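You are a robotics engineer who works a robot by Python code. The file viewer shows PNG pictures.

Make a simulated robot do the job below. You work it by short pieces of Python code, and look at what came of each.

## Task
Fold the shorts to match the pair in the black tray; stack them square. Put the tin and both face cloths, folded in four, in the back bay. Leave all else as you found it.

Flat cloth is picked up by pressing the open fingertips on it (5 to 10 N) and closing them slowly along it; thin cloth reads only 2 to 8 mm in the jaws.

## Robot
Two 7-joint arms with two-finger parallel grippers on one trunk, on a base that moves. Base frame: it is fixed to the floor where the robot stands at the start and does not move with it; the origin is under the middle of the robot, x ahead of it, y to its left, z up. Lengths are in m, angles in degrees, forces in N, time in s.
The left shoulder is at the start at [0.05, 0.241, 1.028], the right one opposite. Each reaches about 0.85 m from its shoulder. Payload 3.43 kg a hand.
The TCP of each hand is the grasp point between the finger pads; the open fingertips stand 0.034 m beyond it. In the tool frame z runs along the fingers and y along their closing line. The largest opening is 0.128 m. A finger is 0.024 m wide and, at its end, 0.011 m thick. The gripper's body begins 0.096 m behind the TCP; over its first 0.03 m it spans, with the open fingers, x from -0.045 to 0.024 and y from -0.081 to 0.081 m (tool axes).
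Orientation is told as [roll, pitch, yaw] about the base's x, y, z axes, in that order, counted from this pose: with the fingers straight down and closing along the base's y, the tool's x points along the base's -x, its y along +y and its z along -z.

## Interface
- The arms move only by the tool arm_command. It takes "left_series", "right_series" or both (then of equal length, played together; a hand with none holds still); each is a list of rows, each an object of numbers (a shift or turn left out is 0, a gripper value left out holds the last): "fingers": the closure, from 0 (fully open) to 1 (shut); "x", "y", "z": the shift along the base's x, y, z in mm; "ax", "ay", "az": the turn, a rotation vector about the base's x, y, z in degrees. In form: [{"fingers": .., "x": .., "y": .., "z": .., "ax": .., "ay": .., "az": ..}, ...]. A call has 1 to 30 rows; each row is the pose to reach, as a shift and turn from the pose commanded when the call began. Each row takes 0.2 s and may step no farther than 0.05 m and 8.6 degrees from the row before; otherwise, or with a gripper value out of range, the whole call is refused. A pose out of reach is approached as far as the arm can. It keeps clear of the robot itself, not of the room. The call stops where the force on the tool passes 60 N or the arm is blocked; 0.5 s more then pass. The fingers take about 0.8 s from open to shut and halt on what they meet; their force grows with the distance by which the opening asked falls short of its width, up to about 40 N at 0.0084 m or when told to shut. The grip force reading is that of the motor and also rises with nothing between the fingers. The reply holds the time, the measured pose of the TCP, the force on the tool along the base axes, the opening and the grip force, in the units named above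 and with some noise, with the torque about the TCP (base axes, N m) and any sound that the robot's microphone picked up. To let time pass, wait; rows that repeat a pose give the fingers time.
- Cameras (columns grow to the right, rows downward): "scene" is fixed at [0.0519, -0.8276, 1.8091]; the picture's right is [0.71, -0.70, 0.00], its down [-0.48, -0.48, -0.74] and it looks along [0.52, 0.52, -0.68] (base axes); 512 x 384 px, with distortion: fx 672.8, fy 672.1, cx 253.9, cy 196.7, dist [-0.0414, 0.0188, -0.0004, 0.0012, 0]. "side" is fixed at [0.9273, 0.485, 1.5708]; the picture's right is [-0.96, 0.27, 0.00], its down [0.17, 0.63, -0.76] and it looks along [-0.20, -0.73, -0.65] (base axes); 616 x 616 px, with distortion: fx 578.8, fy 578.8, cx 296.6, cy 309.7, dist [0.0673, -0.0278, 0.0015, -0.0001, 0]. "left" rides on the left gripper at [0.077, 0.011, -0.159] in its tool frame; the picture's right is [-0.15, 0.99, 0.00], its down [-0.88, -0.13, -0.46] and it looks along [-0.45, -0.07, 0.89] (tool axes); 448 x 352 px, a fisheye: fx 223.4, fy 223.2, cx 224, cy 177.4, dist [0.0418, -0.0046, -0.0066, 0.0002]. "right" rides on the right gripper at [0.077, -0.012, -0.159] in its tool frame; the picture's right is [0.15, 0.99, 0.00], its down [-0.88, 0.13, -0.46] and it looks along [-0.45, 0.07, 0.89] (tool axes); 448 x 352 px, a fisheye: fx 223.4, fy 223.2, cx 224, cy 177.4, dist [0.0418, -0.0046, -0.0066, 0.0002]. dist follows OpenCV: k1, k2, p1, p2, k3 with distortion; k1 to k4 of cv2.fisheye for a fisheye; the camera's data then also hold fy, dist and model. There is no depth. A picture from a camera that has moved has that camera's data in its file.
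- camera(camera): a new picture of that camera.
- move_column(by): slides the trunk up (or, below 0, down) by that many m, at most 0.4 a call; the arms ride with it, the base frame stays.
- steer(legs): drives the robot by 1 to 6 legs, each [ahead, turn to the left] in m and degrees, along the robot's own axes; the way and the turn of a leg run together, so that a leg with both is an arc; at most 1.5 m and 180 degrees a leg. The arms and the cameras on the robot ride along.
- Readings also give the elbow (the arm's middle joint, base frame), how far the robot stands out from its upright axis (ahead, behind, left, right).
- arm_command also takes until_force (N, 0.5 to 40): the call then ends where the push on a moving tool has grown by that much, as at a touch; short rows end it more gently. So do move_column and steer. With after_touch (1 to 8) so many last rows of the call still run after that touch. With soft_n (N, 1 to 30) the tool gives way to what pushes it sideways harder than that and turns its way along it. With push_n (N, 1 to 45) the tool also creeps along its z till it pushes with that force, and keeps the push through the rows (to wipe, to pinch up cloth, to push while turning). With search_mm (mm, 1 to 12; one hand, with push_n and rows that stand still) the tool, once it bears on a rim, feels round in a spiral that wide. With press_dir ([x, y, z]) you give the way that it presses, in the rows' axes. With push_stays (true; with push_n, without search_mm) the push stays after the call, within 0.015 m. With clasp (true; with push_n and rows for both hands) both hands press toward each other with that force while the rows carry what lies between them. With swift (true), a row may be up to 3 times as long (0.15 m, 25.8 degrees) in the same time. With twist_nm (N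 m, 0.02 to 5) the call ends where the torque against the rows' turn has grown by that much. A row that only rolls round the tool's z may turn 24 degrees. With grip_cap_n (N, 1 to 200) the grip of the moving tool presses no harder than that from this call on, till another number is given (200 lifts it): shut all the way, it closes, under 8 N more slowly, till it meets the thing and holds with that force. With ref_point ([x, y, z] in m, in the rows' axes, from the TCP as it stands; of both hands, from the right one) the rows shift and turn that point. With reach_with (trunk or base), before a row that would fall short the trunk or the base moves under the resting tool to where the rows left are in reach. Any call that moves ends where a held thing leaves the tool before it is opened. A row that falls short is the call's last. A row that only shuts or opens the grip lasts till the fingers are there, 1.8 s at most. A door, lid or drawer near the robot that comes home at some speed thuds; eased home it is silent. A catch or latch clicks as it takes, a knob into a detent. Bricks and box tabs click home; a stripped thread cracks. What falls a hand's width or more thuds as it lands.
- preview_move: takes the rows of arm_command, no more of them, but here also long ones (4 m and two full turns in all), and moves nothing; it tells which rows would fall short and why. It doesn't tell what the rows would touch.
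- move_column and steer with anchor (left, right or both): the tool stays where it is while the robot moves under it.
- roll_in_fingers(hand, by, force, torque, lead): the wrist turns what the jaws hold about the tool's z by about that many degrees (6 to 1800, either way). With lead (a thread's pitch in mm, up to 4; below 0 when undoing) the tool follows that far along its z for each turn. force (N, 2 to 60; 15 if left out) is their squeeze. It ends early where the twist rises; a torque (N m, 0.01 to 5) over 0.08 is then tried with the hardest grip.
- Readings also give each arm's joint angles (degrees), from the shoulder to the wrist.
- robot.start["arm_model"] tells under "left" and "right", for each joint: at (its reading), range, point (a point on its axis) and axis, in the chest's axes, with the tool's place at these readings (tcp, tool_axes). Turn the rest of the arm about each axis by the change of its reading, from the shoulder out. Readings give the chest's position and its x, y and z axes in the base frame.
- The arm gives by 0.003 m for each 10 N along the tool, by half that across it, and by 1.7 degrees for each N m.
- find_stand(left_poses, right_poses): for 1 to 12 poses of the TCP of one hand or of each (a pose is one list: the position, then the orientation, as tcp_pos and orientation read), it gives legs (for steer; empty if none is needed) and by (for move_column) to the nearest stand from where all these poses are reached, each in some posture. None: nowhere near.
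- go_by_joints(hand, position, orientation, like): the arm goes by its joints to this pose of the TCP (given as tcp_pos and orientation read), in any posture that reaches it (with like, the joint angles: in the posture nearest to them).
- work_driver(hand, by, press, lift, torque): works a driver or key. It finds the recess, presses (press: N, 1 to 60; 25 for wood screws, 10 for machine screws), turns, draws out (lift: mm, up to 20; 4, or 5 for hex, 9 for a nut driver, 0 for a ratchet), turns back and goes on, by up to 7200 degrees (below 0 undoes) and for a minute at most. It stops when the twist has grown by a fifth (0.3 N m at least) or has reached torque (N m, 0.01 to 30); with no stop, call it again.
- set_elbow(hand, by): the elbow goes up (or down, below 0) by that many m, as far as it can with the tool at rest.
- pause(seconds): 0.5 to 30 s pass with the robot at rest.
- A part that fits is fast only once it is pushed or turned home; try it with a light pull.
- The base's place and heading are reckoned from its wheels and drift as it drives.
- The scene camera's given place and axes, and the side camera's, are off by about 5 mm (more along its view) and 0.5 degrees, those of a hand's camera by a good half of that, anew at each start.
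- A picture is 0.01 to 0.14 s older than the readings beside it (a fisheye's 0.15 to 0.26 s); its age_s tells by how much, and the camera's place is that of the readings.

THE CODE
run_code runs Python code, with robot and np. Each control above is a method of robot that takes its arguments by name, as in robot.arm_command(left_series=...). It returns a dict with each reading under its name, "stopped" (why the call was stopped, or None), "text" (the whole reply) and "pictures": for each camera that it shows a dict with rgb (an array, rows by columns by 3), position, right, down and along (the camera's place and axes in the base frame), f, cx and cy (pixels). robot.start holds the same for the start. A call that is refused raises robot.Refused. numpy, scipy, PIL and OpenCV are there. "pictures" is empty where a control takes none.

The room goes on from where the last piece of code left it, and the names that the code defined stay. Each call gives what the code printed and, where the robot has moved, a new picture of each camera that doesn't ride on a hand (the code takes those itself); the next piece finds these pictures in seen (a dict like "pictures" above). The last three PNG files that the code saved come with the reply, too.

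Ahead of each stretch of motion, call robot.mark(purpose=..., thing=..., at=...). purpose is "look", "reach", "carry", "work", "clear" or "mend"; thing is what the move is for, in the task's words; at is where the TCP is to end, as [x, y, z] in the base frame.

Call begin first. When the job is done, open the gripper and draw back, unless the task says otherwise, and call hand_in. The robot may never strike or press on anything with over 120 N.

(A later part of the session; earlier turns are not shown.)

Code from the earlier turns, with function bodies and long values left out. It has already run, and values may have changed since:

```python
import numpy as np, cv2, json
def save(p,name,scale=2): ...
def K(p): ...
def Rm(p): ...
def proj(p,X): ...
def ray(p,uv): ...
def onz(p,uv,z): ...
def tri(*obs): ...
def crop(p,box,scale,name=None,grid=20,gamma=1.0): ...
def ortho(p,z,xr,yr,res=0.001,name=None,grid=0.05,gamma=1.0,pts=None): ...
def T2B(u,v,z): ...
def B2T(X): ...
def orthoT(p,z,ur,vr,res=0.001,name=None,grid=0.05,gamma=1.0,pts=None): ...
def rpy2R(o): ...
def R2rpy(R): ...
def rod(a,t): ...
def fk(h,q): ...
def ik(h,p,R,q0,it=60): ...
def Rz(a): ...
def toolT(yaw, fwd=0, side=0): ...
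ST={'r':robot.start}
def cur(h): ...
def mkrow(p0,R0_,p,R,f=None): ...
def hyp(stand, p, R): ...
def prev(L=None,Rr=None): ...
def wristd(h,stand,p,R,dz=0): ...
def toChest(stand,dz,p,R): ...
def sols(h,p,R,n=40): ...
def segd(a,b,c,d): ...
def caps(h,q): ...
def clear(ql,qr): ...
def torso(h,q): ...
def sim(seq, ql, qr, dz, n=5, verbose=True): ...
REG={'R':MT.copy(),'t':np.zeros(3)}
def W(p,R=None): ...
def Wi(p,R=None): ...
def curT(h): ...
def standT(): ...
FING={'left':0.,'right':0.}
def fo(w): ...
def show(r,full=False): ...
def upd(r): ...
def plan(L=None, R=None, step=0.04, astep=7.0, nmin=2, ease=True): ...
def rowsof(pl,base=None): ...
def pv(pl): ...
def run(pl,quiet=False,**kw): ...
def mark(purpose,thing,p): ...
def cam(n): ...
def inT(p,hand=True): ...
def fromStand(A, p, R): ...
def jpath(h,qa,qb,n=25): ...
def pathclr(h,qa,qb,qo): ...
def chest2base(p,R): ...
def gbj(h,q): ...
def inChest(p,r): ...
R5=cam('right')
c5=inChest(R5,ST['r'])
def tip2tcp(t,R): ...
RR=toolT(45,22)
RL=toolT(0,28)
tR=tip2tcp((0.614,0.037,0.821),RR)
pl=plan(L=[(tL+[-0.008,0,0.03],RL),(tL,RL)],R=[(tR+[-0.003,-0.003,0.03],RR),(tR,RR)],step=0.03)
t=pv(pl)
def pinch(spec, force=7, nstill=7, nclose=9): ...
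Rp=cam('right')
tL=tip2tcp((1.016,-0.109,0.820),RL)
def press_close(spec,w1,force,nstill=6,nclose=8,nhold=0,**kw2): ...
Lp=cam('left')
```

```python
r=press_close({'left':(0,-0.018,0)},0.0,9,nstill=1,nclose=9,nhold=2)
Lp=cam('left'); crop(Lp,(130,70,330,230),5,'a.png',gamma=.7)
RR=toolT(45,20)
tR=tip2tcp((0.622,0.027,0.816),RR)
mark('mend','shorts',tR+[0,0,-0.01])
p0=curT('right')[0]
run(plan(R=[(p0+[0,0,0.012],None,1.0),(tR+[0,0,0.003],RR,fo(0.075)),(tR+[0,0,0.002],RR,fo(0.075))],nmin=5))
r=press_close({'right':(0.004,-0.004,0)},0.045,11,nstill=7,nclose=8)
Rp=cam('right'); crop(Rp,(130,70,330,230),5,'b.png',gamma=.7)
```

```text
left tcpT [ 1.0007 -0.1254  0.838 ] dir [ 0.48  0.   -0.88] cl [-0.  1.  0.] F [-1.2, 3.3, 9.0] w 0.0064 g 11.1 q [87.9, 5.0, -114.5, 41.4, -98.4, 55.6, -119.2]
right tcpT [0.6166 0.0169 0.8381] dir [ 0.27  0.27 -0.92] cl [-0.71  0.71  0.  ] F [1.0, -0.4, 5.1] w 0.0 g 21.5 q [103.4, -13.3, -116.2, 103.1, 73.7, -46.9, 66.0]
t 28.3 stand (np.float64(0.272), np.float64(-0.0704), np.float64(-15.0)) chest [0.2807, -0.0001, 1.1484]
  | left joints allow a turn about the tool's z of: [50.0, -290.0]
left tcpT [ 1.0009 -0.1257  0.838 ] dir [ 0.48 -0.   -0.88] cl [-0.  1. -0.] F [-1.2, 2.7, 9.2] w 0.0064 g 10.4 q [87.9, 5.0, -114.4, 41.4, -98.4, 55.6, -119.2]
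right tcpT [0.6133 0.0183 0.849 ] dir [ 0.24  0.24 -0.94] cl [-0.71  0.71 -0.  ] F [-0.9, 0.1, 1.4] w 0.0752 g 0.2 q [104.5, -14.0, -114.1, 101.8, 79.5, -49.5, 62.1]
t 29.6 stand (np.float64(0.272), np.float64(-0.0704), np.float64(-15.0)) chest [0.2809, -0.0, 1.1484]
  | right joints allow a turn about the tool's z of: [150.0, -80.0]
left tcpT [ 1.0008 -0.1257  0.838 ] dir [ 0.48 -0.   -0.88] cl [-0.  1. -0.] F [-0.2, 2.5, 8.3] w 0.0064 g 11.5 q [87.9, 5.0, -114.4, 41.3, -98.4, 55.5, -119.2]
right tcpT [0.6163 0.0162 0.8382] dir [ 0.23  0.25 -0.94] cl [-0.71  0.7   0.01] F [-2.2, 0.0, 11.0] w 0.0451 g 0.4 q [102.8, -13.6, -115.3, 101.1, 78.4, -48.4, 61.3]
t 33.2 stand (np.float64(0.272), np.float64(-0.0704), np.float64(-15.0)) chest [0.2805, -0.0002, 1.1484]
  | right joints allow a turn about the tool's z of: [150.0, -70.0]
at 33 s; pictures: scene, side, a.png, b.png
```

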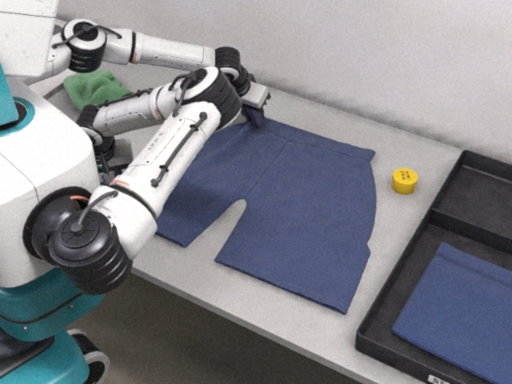

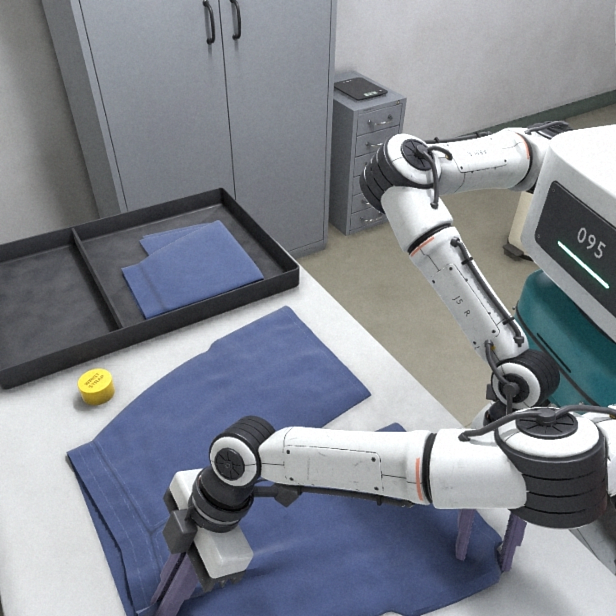

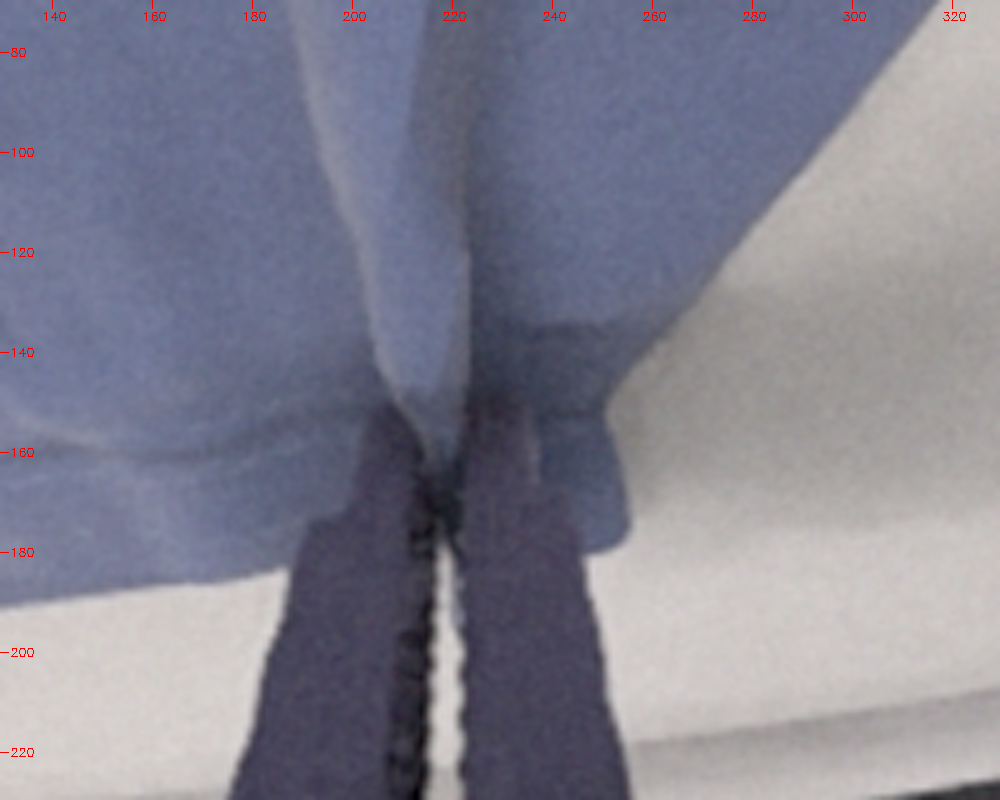

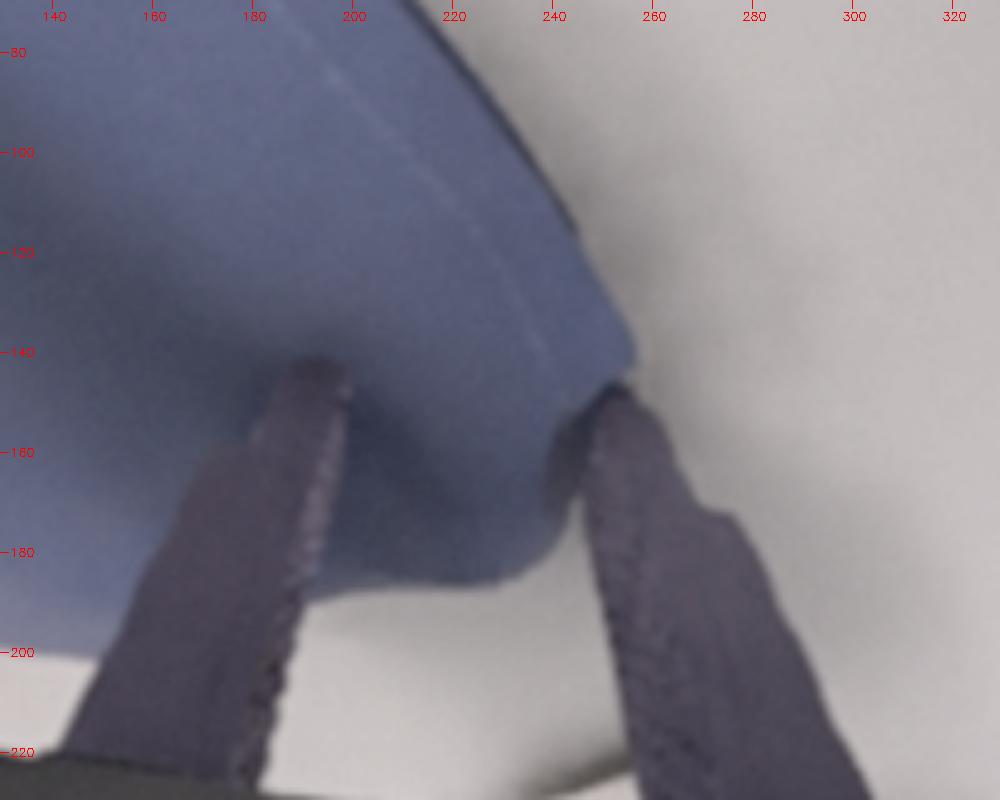

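```python
r=press_close({'right':(0.004,-0.004,0)},0.0,11,nstill=1,nclose=9,nhold=2)
Rp=cam('right'); crop(Rp,(130,70,330,230),5,'b.png',gamma=.7); save(Rp,'r.png')
ortho(inT(seen['side'],False),0.806,(0.5,1.15),(-0.7,0.15),0.0008,'a.png',gamma=.85)
```

```text
left tcpT [ 1.0008 -0.1257  0.838 ] dir [ 0.48 -0.   -0.88] cl [-0.  1. -0.] F [-0.6, 2.7, 8.5] w 0.0064 g 10.9 q [87.9, 5.0, -114.4, 41.3, -98.4, 55.5, -119.2]
right tcpT [0.6206 0.0122 0.8383] dir [ 0.24  0.24 -0.94] cl [-0.71  0.71  0.  ] F [-1.5, 0.1, 11.0] w 0.0039 g 27.5 q [102.7, -13.0, -115.4, 100.9, 78.4, -48.5, 60.6]
t 37.4 stand (np.float64(0.272), np.float64(-0.0704), np.float64(-15.0)) chest [0.2805, -0.0002, 1.1484]
  | right joints allow a turn about the tool's z of: [150.0, -90.0]
at 37 s; pictures: scene, side, b.png, r.png, a.png
```

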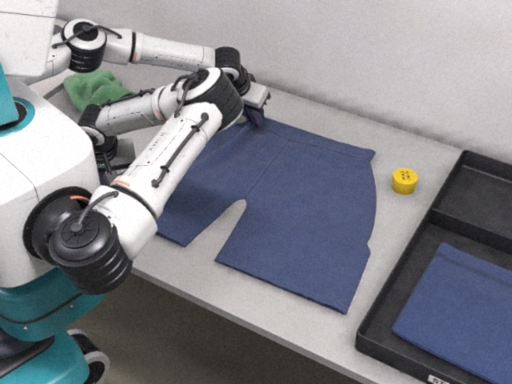

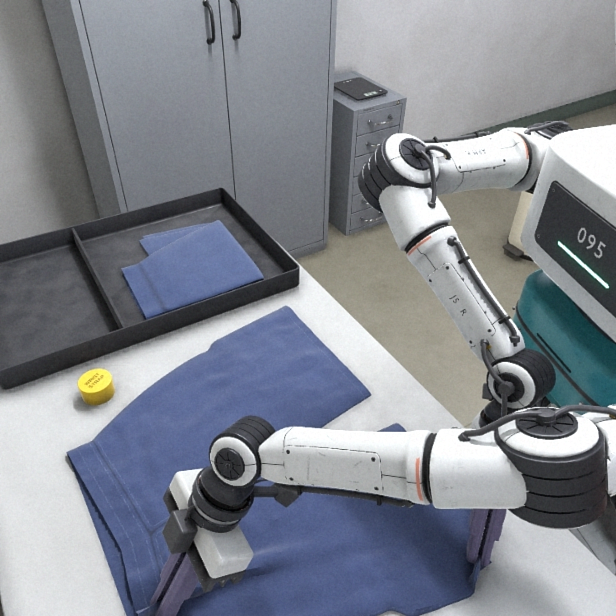

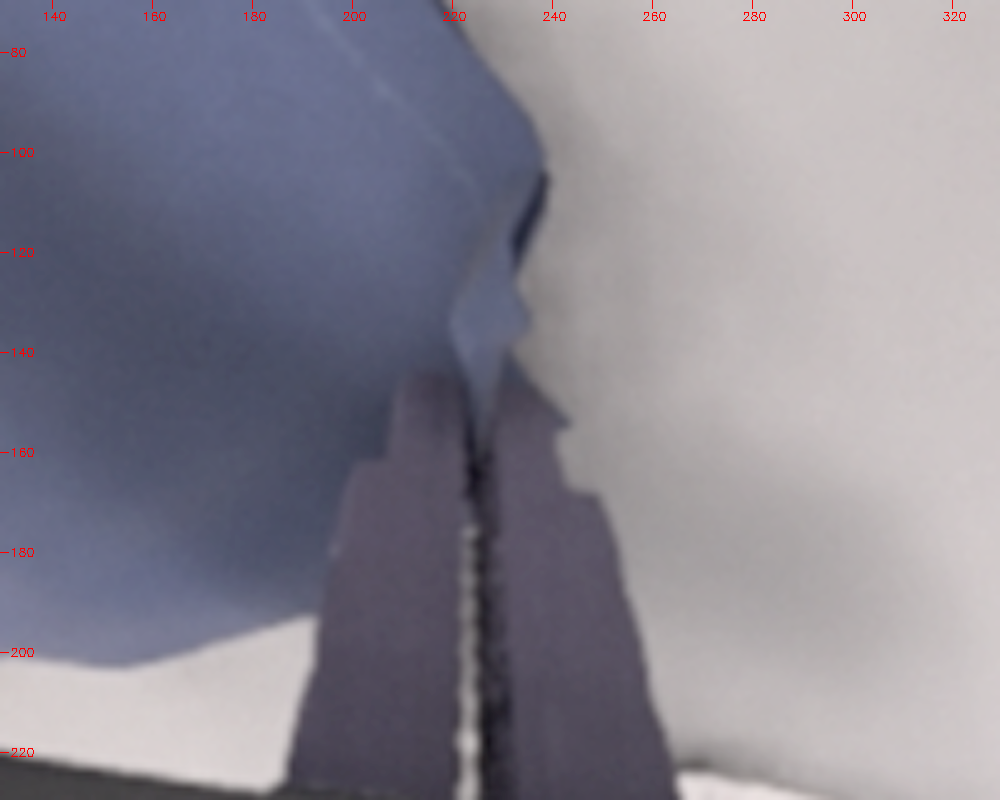

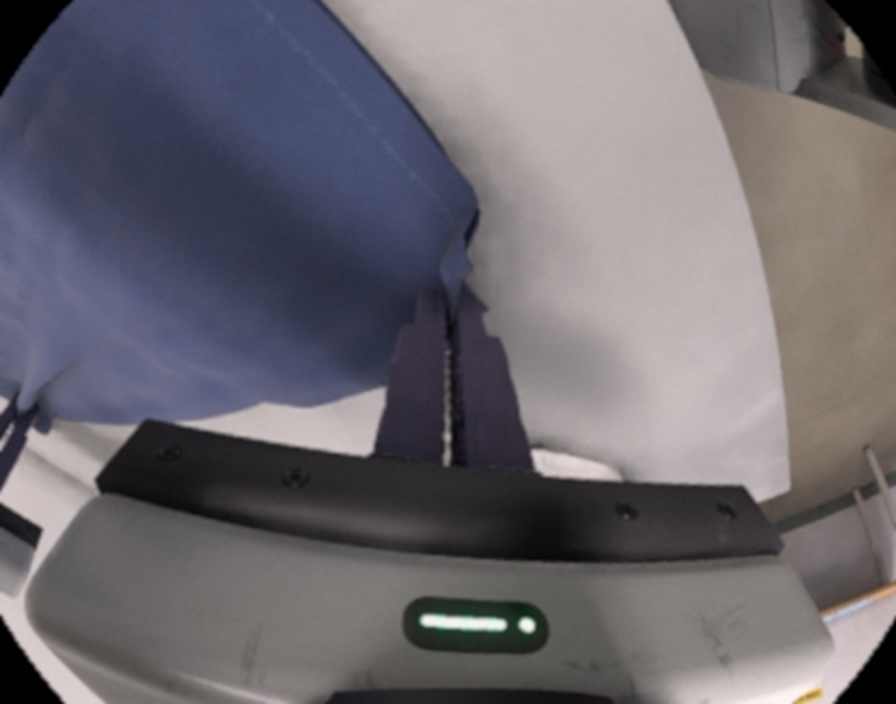

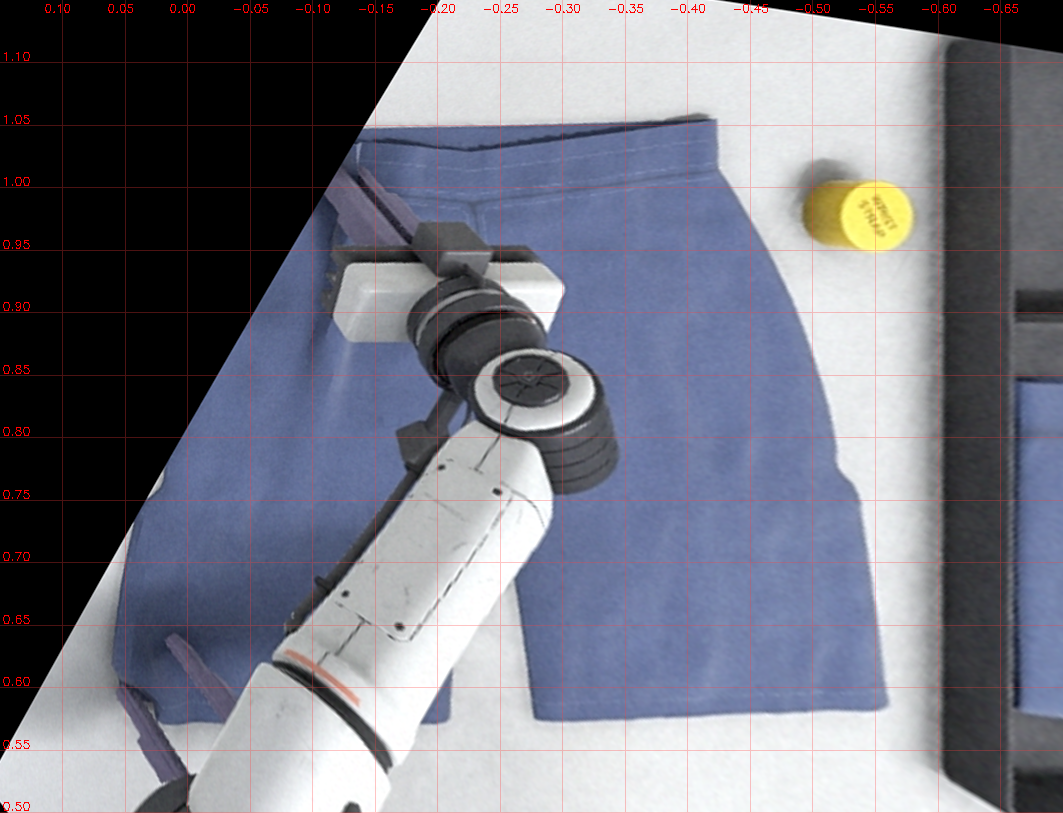

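```python
vc=-0.238
def arcL(ph,R): 
    a=np.radians(ph); return tip2tcp((1.016,vc+0.108*np.cos(a),0.810+0.088*np.sin(a)),R),R
def arcR(ph,R):
    a=np.radians(ph); return tip2tcp((0.630,vc+0.255*np.cos(a),0.810+0.205*np.sin(a)),R),R
A=standT(); B=(A[0],A[1],-42)
w1=[(arcL(15,toolT(0,30)),arcR(12,toolT(45,20))),(arcL(40,toolT(0,34)),arcR(38,toolT(40,22))),(arcL(70,toolT(0,39)),arcR(68,toolT(25,25)))]
w2=[(arcL(100,toolT(0,40,4)),arcR(100,toolT(0,22,8))),(arcL(135,toolT(0,42,8)),arcR(135,toolT(-25,20,20))),(arcL(162,toolT(0,44,8)),arcR(168,toolT(-42,20,30)))]
seq=[(A,)+w for w in w1]+[(B,)+w1[-1]]+[(B,)+w for w in w2]
sim(seq,ST['r']['left_joint angles'],ST['r']['right_joint angles'],0.12)
pl=plan(L=[w[0] for w in w1],R=[w[1] for w in w1],step=0.025); print(len(pl['left']),pv(pl))
```

```text
L [  91.    6. -115.   45.  -99.   57. -117.] 0.000 0.186 | R [ 108.   -9. -110.  104.   84.  -51.   58.] 0.000 0.062 | clr (np.float64(0.06), 0, 1)
L [  94.    4. -116.   48. -102.   58. -111.] 0.000 0.182 | R [ 117.    3. -103.  114.   91.  -56.   58.] 0.000 0.064 | clr (np.float64(0.055), 0, 3)
L [  95.   -3. -116.   43. -105.   59. -108.] 0.000 0.164 | R [ 126.   22. -102.  126.   96.  -62.   65.] 0.000 0.061 | clr (np.float64(0.06), 0, 3)
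L [ 110.   42. -129.   87. -116.   65.  -83.] 0.000 0.261 | R [119.  -2. -94. 105. 100. -59.  43.] 0.000 0.047 | clr (np.float64(0.093), 0, 3)
L [ 105.   29. -127.   73. -110.   69.  -84.] 0.000 0.235 | R [118.  16. -98. 106. 105. -62.  46.] 0.000 0.134 | clr (np.float64(0.113), 0, 3)
L [  96.   13. -125.   51. -108.   71.  -88.] 0.000 0.204 | R [ 108.   34. -105.  103.  102.  -54.   46.] 0.000 0.2 | clr (np.float64(0.143), 4, 5)
L [  89.    5. -126.   37. -109.   68.  -89.] 0.000 0.186 | R [  95.   42. -111.  100.   93.  -37.   50.] 0.000 0.228 | clr (np.float64(0.16), 1, 3)
13 every row is in reach
at 37 s; pictures: scene, side
```

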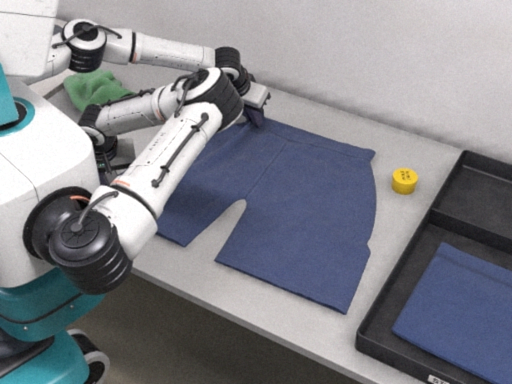

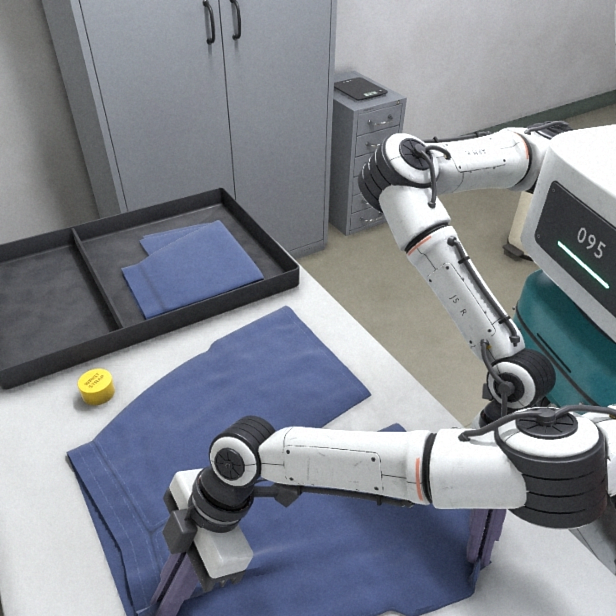

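```python
mark('work','shorts',arcR(168,toolT(-42,20,30))[0])
r=run(pl)
Lp=cam('left'); Rp=cam('right'); save(Lp,'l.png'); save(Rp,'r.png')
```

```text
left tcpT [ 0.994  -0.2025  0.9128] dir [ 0.62 -0.   -0.78] cl [ 0.  1. -0.] F [-0.7, -0.8, -1.7] w 0.006 g 9.3 q [94.1, -3.9, -115.9, 41.6, -104.3, 58.7, -108.6]
right tcpT [ 0.6182 -0.1505  1.0268] dir [ 0.38  0.18 -0.91] cl [-0.42  0.91  0.  ] F [-0.9, -0.5, 1.1] w 0.0037 g 27.4 q [125.3, 22.6, -101.8, 126.5, 94.9, -61.8, 65.8]
t 40.5 stand (np.float64(0.272), np.float64(-0.0704), np.float64(-15.0)) chest [0.2821, 0.0001, 1.1485]
  | left joints allow a turn about the tool's z of: [60.0, -290.0]
  | right joints allow a turn about the tool's z of: [150.0, -230.0]
at 41 s; pictures: scene, side, l.png, r.png
```

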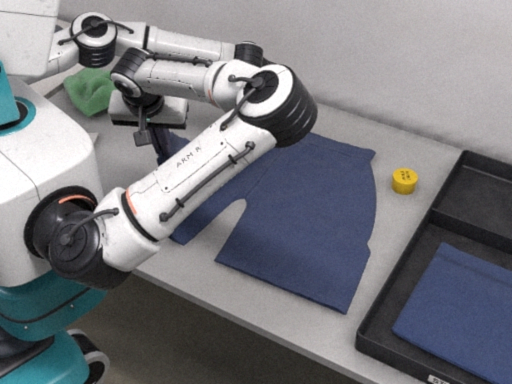

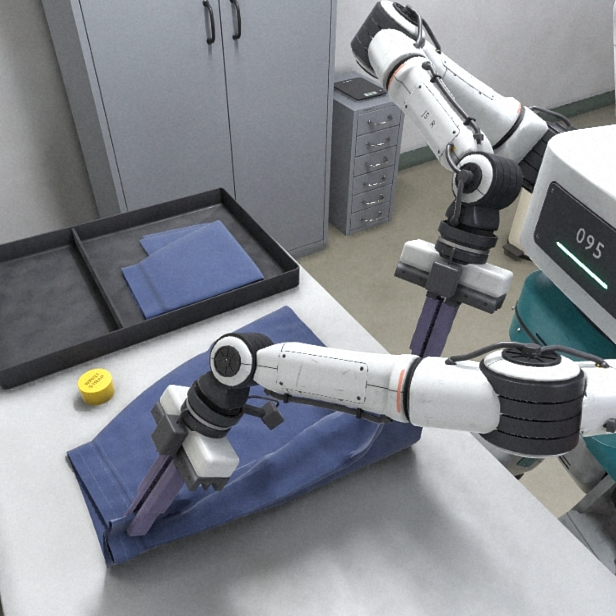

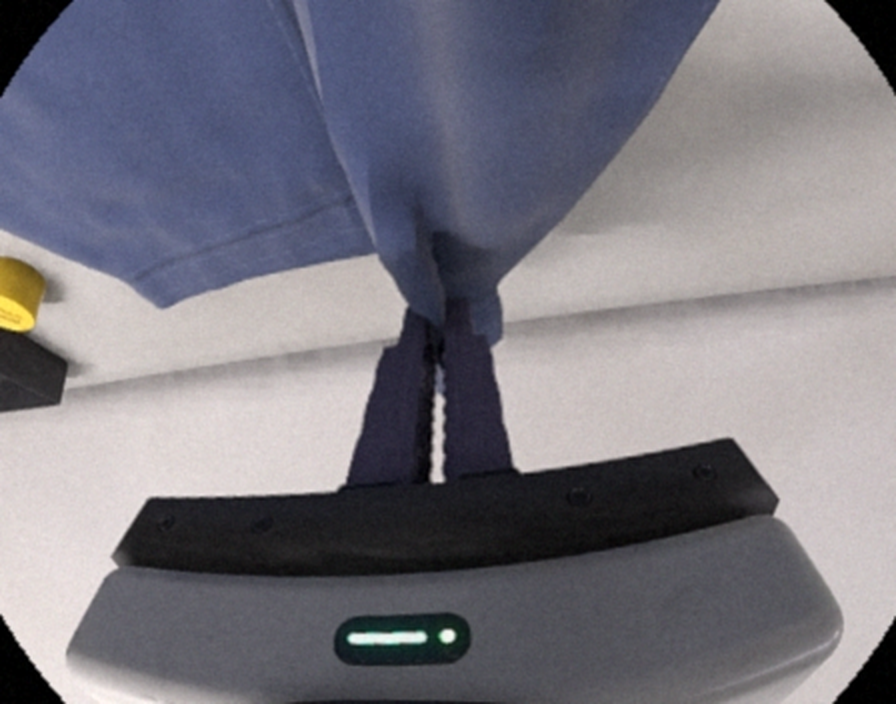

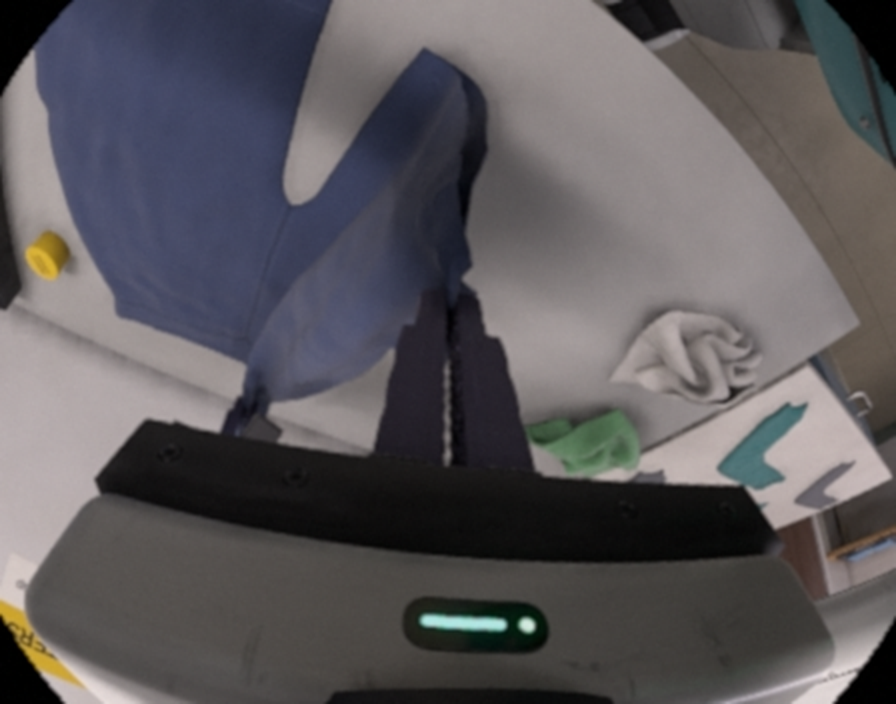

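```python
r=upd(robot.steer(legs=[[0,-28]],anchor='both')); show(r)
Lp=cam('left'); Rp=cam('right'); save(Lp,'l.png'); save(Rp,'r.png')
ortho(inT(Rp),0.805,(0.45,1.2),(-0.7,0.2),0.0008,'a.png',gamma=.85)
```

```text
left tcpT [ 0.9935 -0.2006  0.9117] dir [ 0.62 -0.   -0.78] cl [ 0.01  1.   -0.  ] F [-1.7, 0.8, -1.9] w 0.006 g 9.6 q [109.2, 43.9, -128.7, 88.4, -116.5, 64.6, -82.8]
right tcpT [ 0.6187 -0.15    1.0263] dir [ 0.38  0.17 -0.91] cl [-0.42  0.91 -0.  ] F [-1.8, -0.5, 1.9] w 0.0037 g 26.8 q [118.4, -3.1, -94.3, 104.5, 99.9, -58.9, 42.3]
t 45.6 stand (np.float64(0.2731), np.float64(-0.0735), np.float64(-42.8)) chest [0.2817, 0.0001, 1.1485]
at 46 s; pictures: scene, side, l.png, r.png, a.png
```

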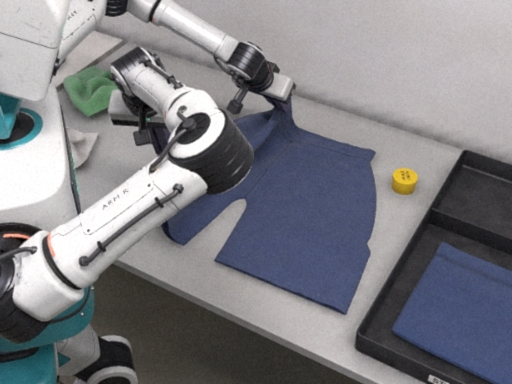

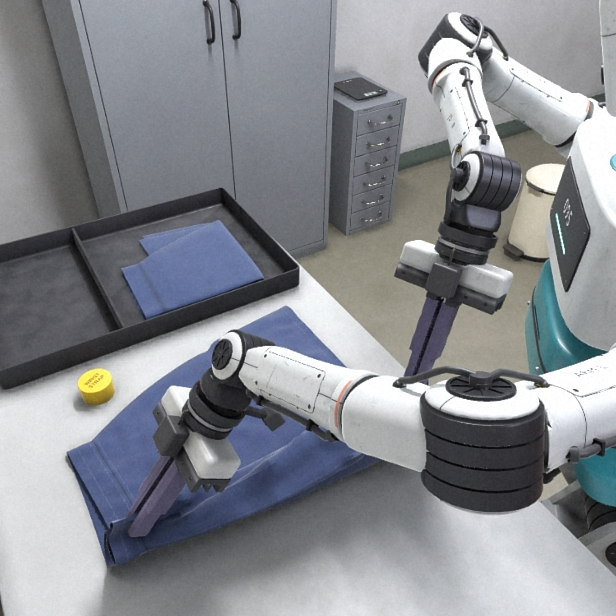

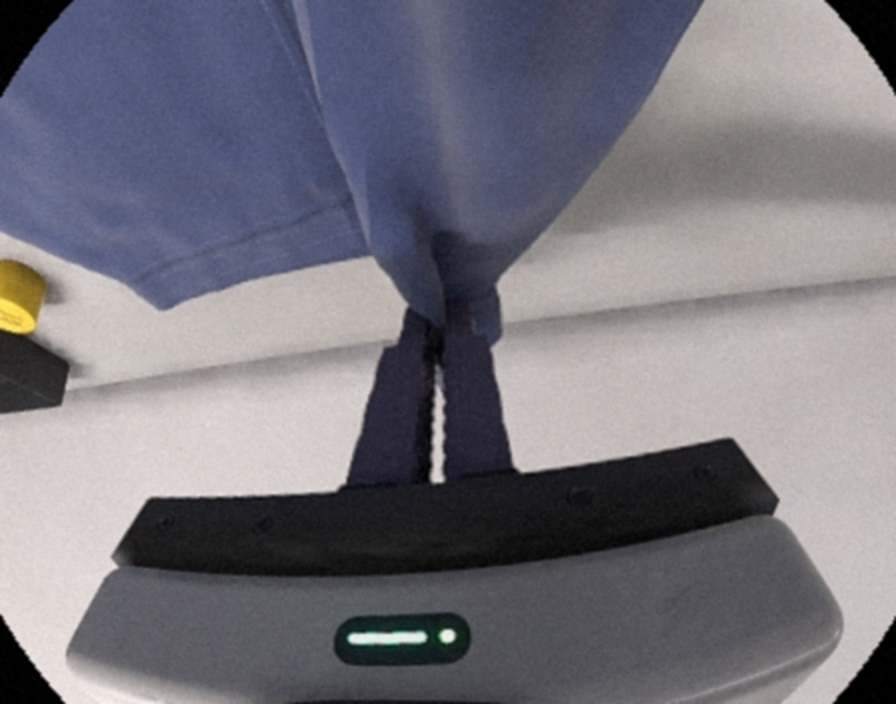

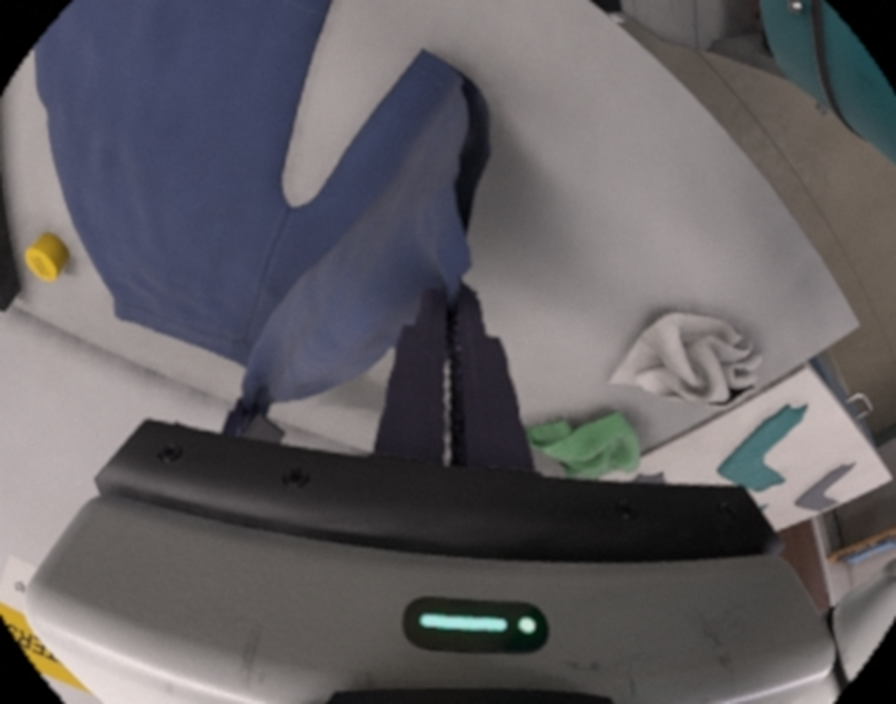

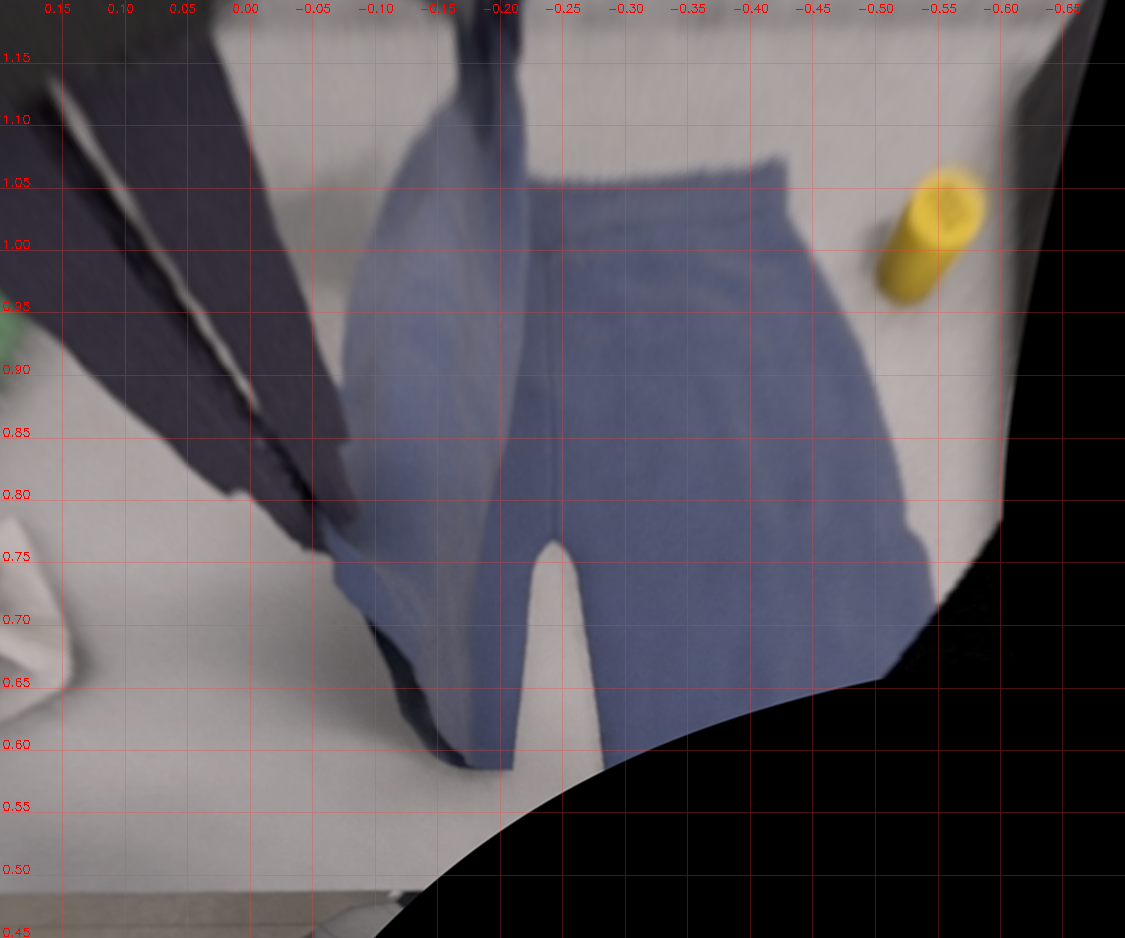

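```python
def arcL(ph,R): 
    a=np.radians(ph); return tip2tcp((1.018,-0.237+0.108*np.cos(a),0.810+0.088*np.sin(a)),R),R
def arcR(ph,R):
    a=np.radians(ph); return tip2tcp((0.635-0.005*np.cos(a),-0.246+0.262*np.cos(a),0.810+0.215*np.sin(a)),R),R
w2=[(arcL(100,toolT(0,41,4)),arcR(100,toolT(0,22,8))),(arcL(130,toolT(0,43,8)),arcR(132,toolT(-22,20,20))),(arcL(155,toolT(0,45,9)),arcR(163,toolT(-40,20,32)))]
pl=plan(L=[w[0] for w in w2],R=[w[1] for w in w2],step=0.028); t=pv(pl); print(len(pl['left']),t)
if t.startswith('every'):
    r=run(pl)
    Lp=cam('left'); Rp=cam('right'); save(Lp,'l.png'); save(Rp,'r.png')
    ortho(inT(cam('side'),False),0.812,(0.5,1.15),(-0.7,0.0),0.0007,'a.png',gamma=.85)
```

```text
18 every row is in reach
left tcpT [ 0.9932 -0.3401  0.8708] dir [ 0.7   0.16 -0.7 ] cl [-0.11  0.99  0.11] F [-2.4, 0.7, -0.5] w 0.006 g 9.7 q [89.9, 8.9, -122.3, 42.1, -113.4, 71.2, -87.4]
right tcpT [ 0.6209 -0.5038  0.8995] dir [ 0.56  0.21 -0.8 ] cl [0.41 0.76 0.5 ] F [1.2, 2.4, 2.2] w 0.0039 g 27.3 q [93.6, 41.2, -105.7, 95.1, 101.1, -40.1, 39.8]
t 50.5 stand (np.float64(0.2731), np.float64(-0.0735), np.float64(-42.8)) chest [0.2817, 0.0001, 1.1473]
  | left joints allow a turn about the tool's z of: [80.0, -270.0]
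  | right joints allow a turn about the tool's z of: [170.0, -210.0]
at 51 s; pictures: scene, side, l.png, r.png, a.png
```

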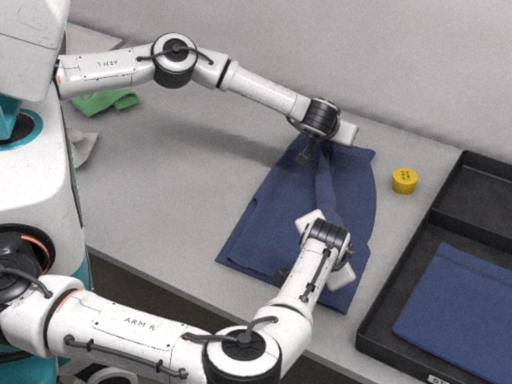

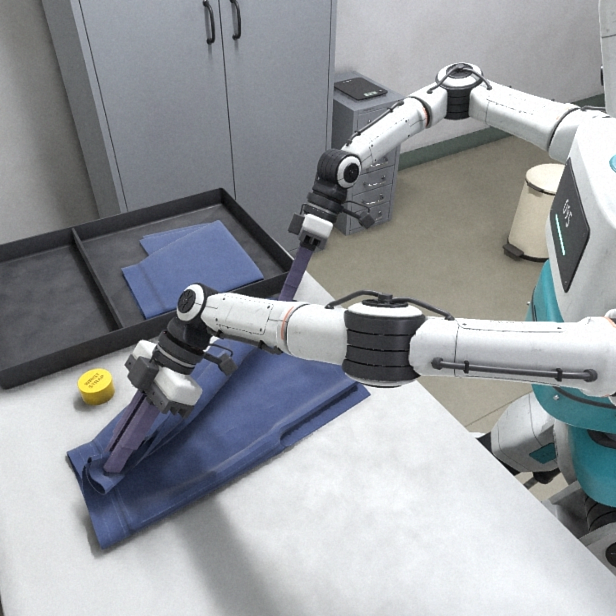

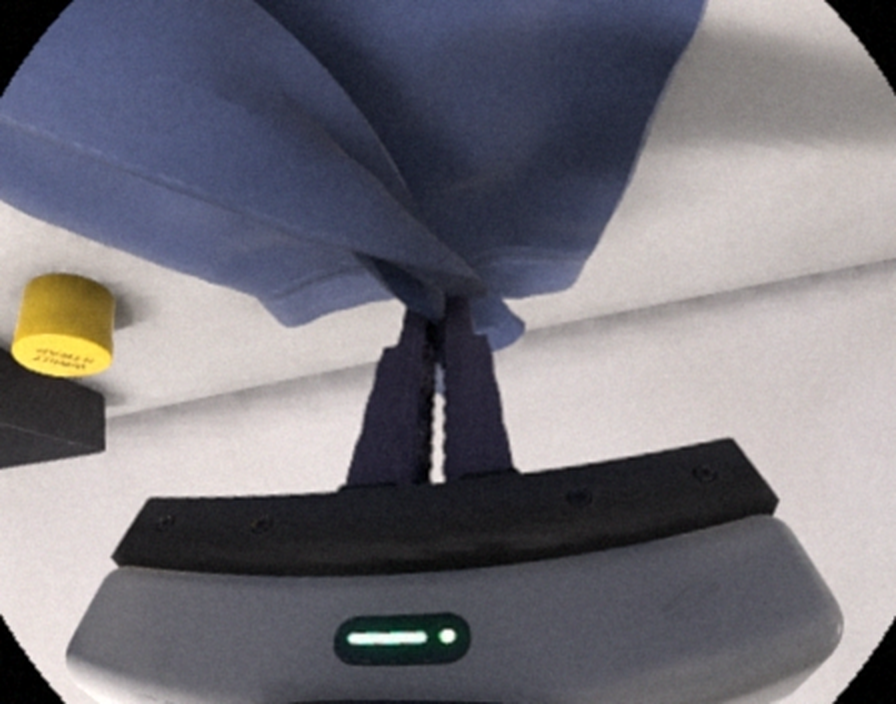

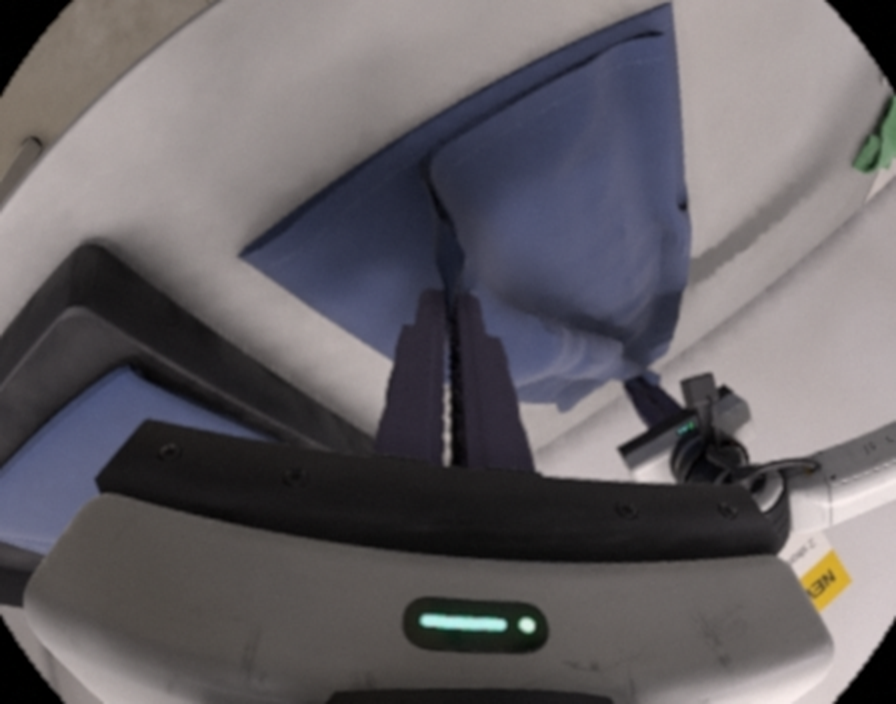

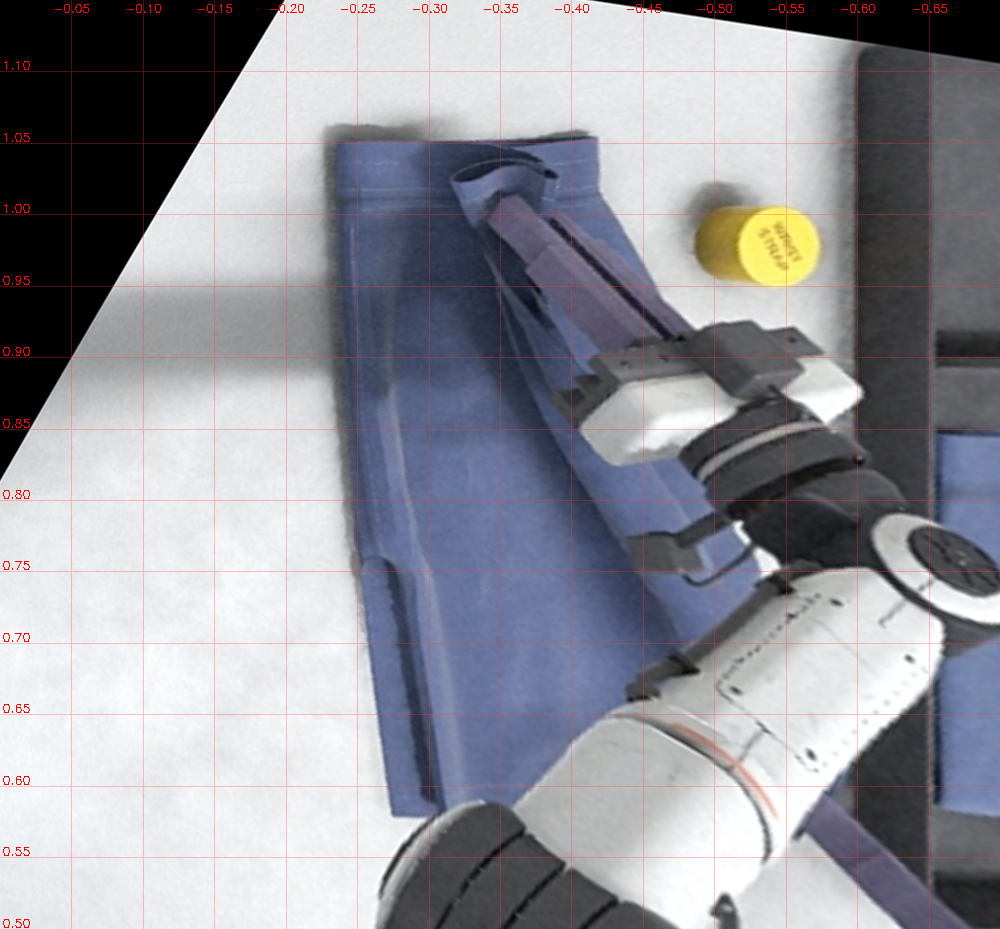

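```python
D2=cam('side'); S2=cam('scene')
crop(D2,(50,340,390,570),3.8,'a.png',gamma=.7)
ortho(inT(S2,False),0.812,(0.5,1.15),(-0.7,-0.1),0.0007,'b.png',gamma=.7)
ortho(inT(Rp),0.812,(0.5,1.0),(-0.7,-0.15),0.0006,'c.png',gamma=.7)
```

```text
at 51 s; pictures: a.png, b.png, c.png
```

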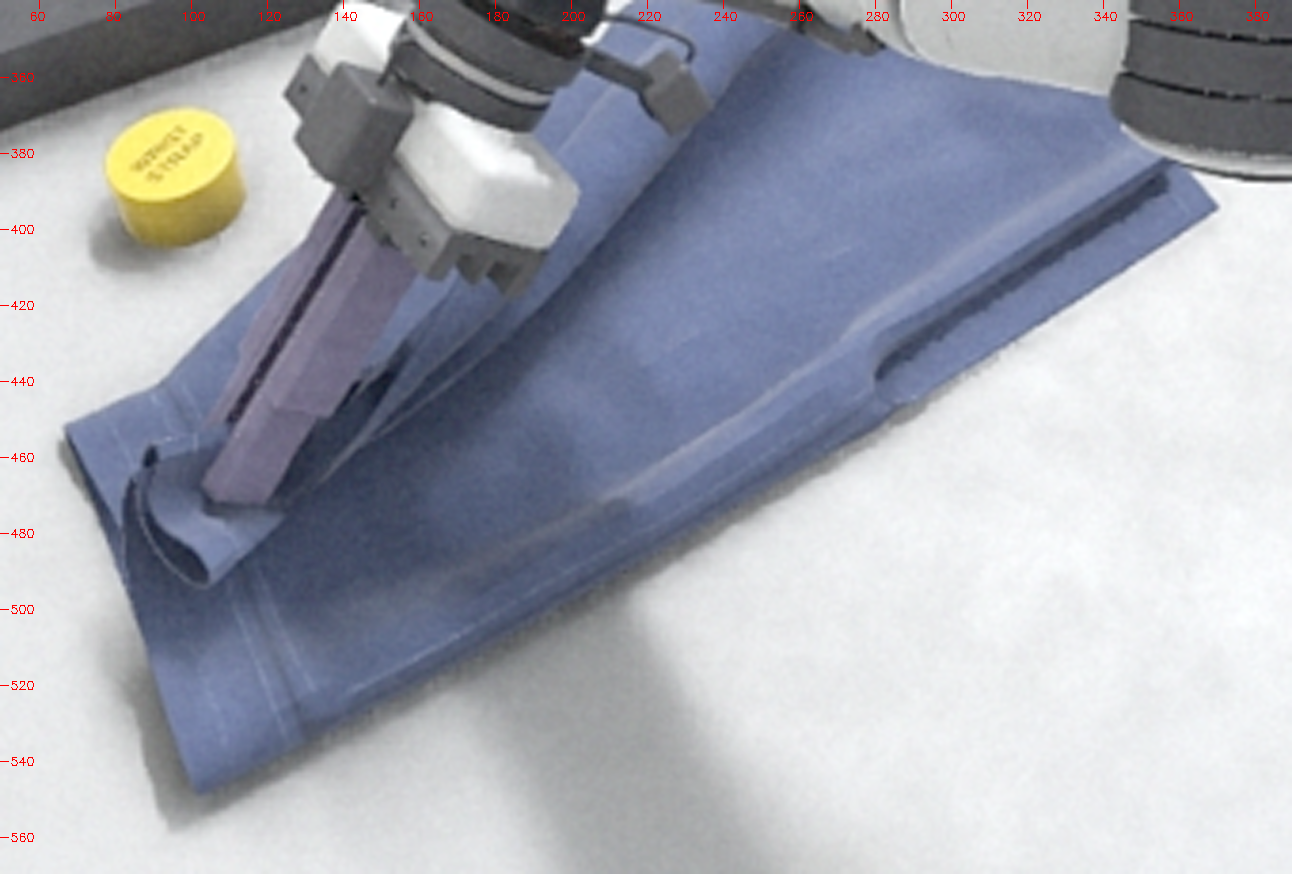

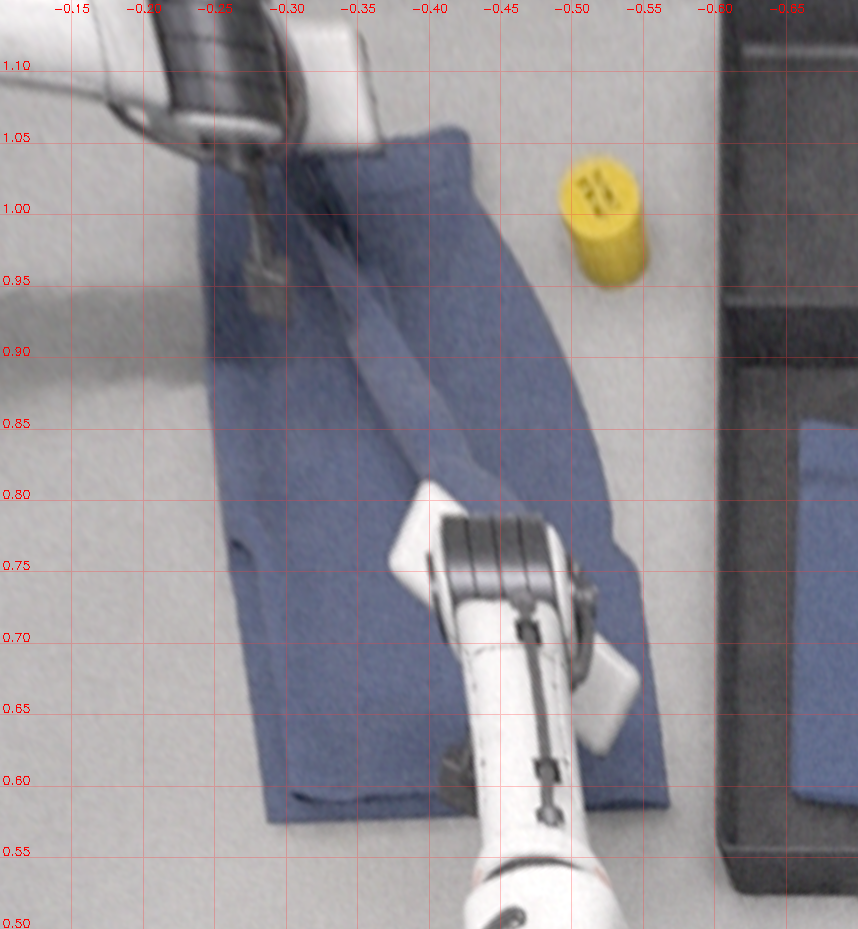

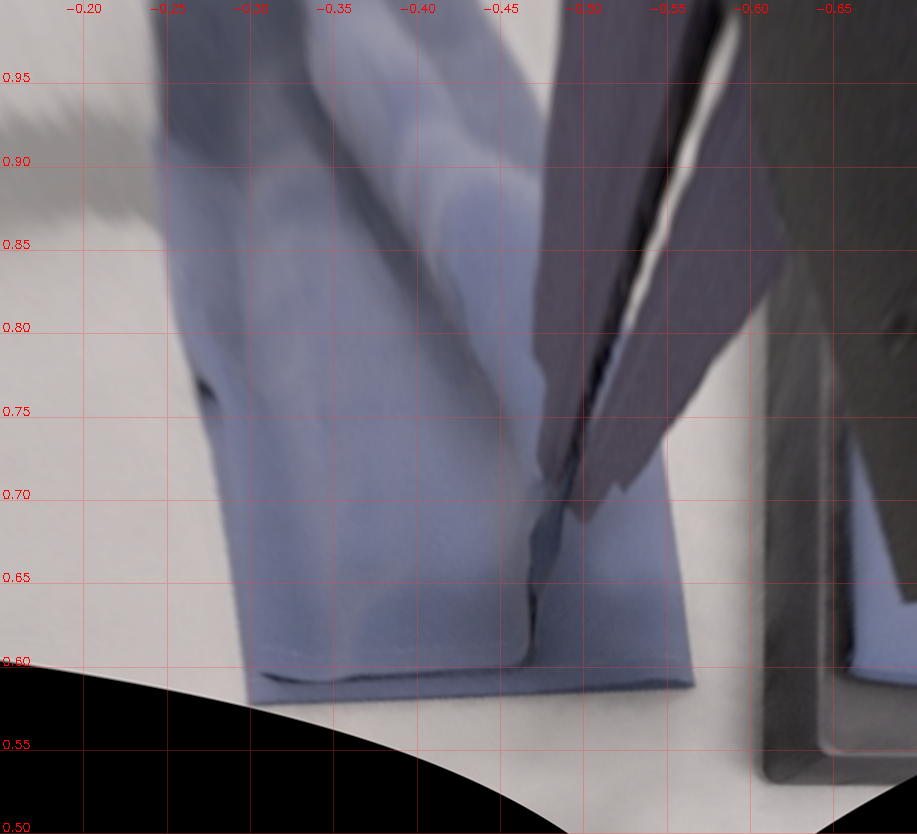

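```python
RR=toolT(-42,20,34); RL=toolT(-4,45,9)
tR=tip2tcp((0.628,-0.500,0.838),RR); tL=tip2tcp((1.018,-0.338,0.842),RL)
pl=plan(L=[(tL,RL),(tL+[0,-0.004,0],RL,fo(0.02)),(tL+[0,-0.015,0],toolT(-8,45,8),fo(0.035))],R=[(tR+[0.002,0,0.012],RR),(tR,RR),(tR,RR)],nmin=7); t=pv(pl); print(t)
if t.startswith('every'):
    r=run(pl)
    Lp=cam('left'); Rp=cam('right'); save(Lp,'l.png'); save(Rp,'r.png')
    crop(cam('side'),(50,340,390,570),3.8,'a.png',gamma=.7)
```

```text
every row is in reach
left tcpT [ 0.9945 -0.3571  0.8661] dir [ 0.72  0.04 -0.7 ] cl [0.04 0.99 0.1 ] F [-0.3, 1.9, -0.7] w 0.0347 g 0.0 q [90.8, 11.5, -123.0, 47.5, -116.2, 64.9, -89.6]
right tcpT [ 0.608  -0.5076  0.8652] dir [ 0.58  0.22 -0.78] cl [0.41 0.75 0.52] F [0.7, 0.7, 2.8] w 0.0037 g 27.1 q [88.9, 43.5, -106.2, 95.7, 99.5, -35.8, 38.1]
t 52.5 stand (np.float64(0.2731), np.float64(-0.0735), np.float64(-42.8)) chest [0.2817, 0.0001, 1.1473]
  | left joints allow a turn about the tool's z of: [80.0, -280.0]
  | right joints allow a turn about the tool's z of: [170.0, -210.0]
at 53 s; pictures: scene, side, l.png, r.png, a.png
```

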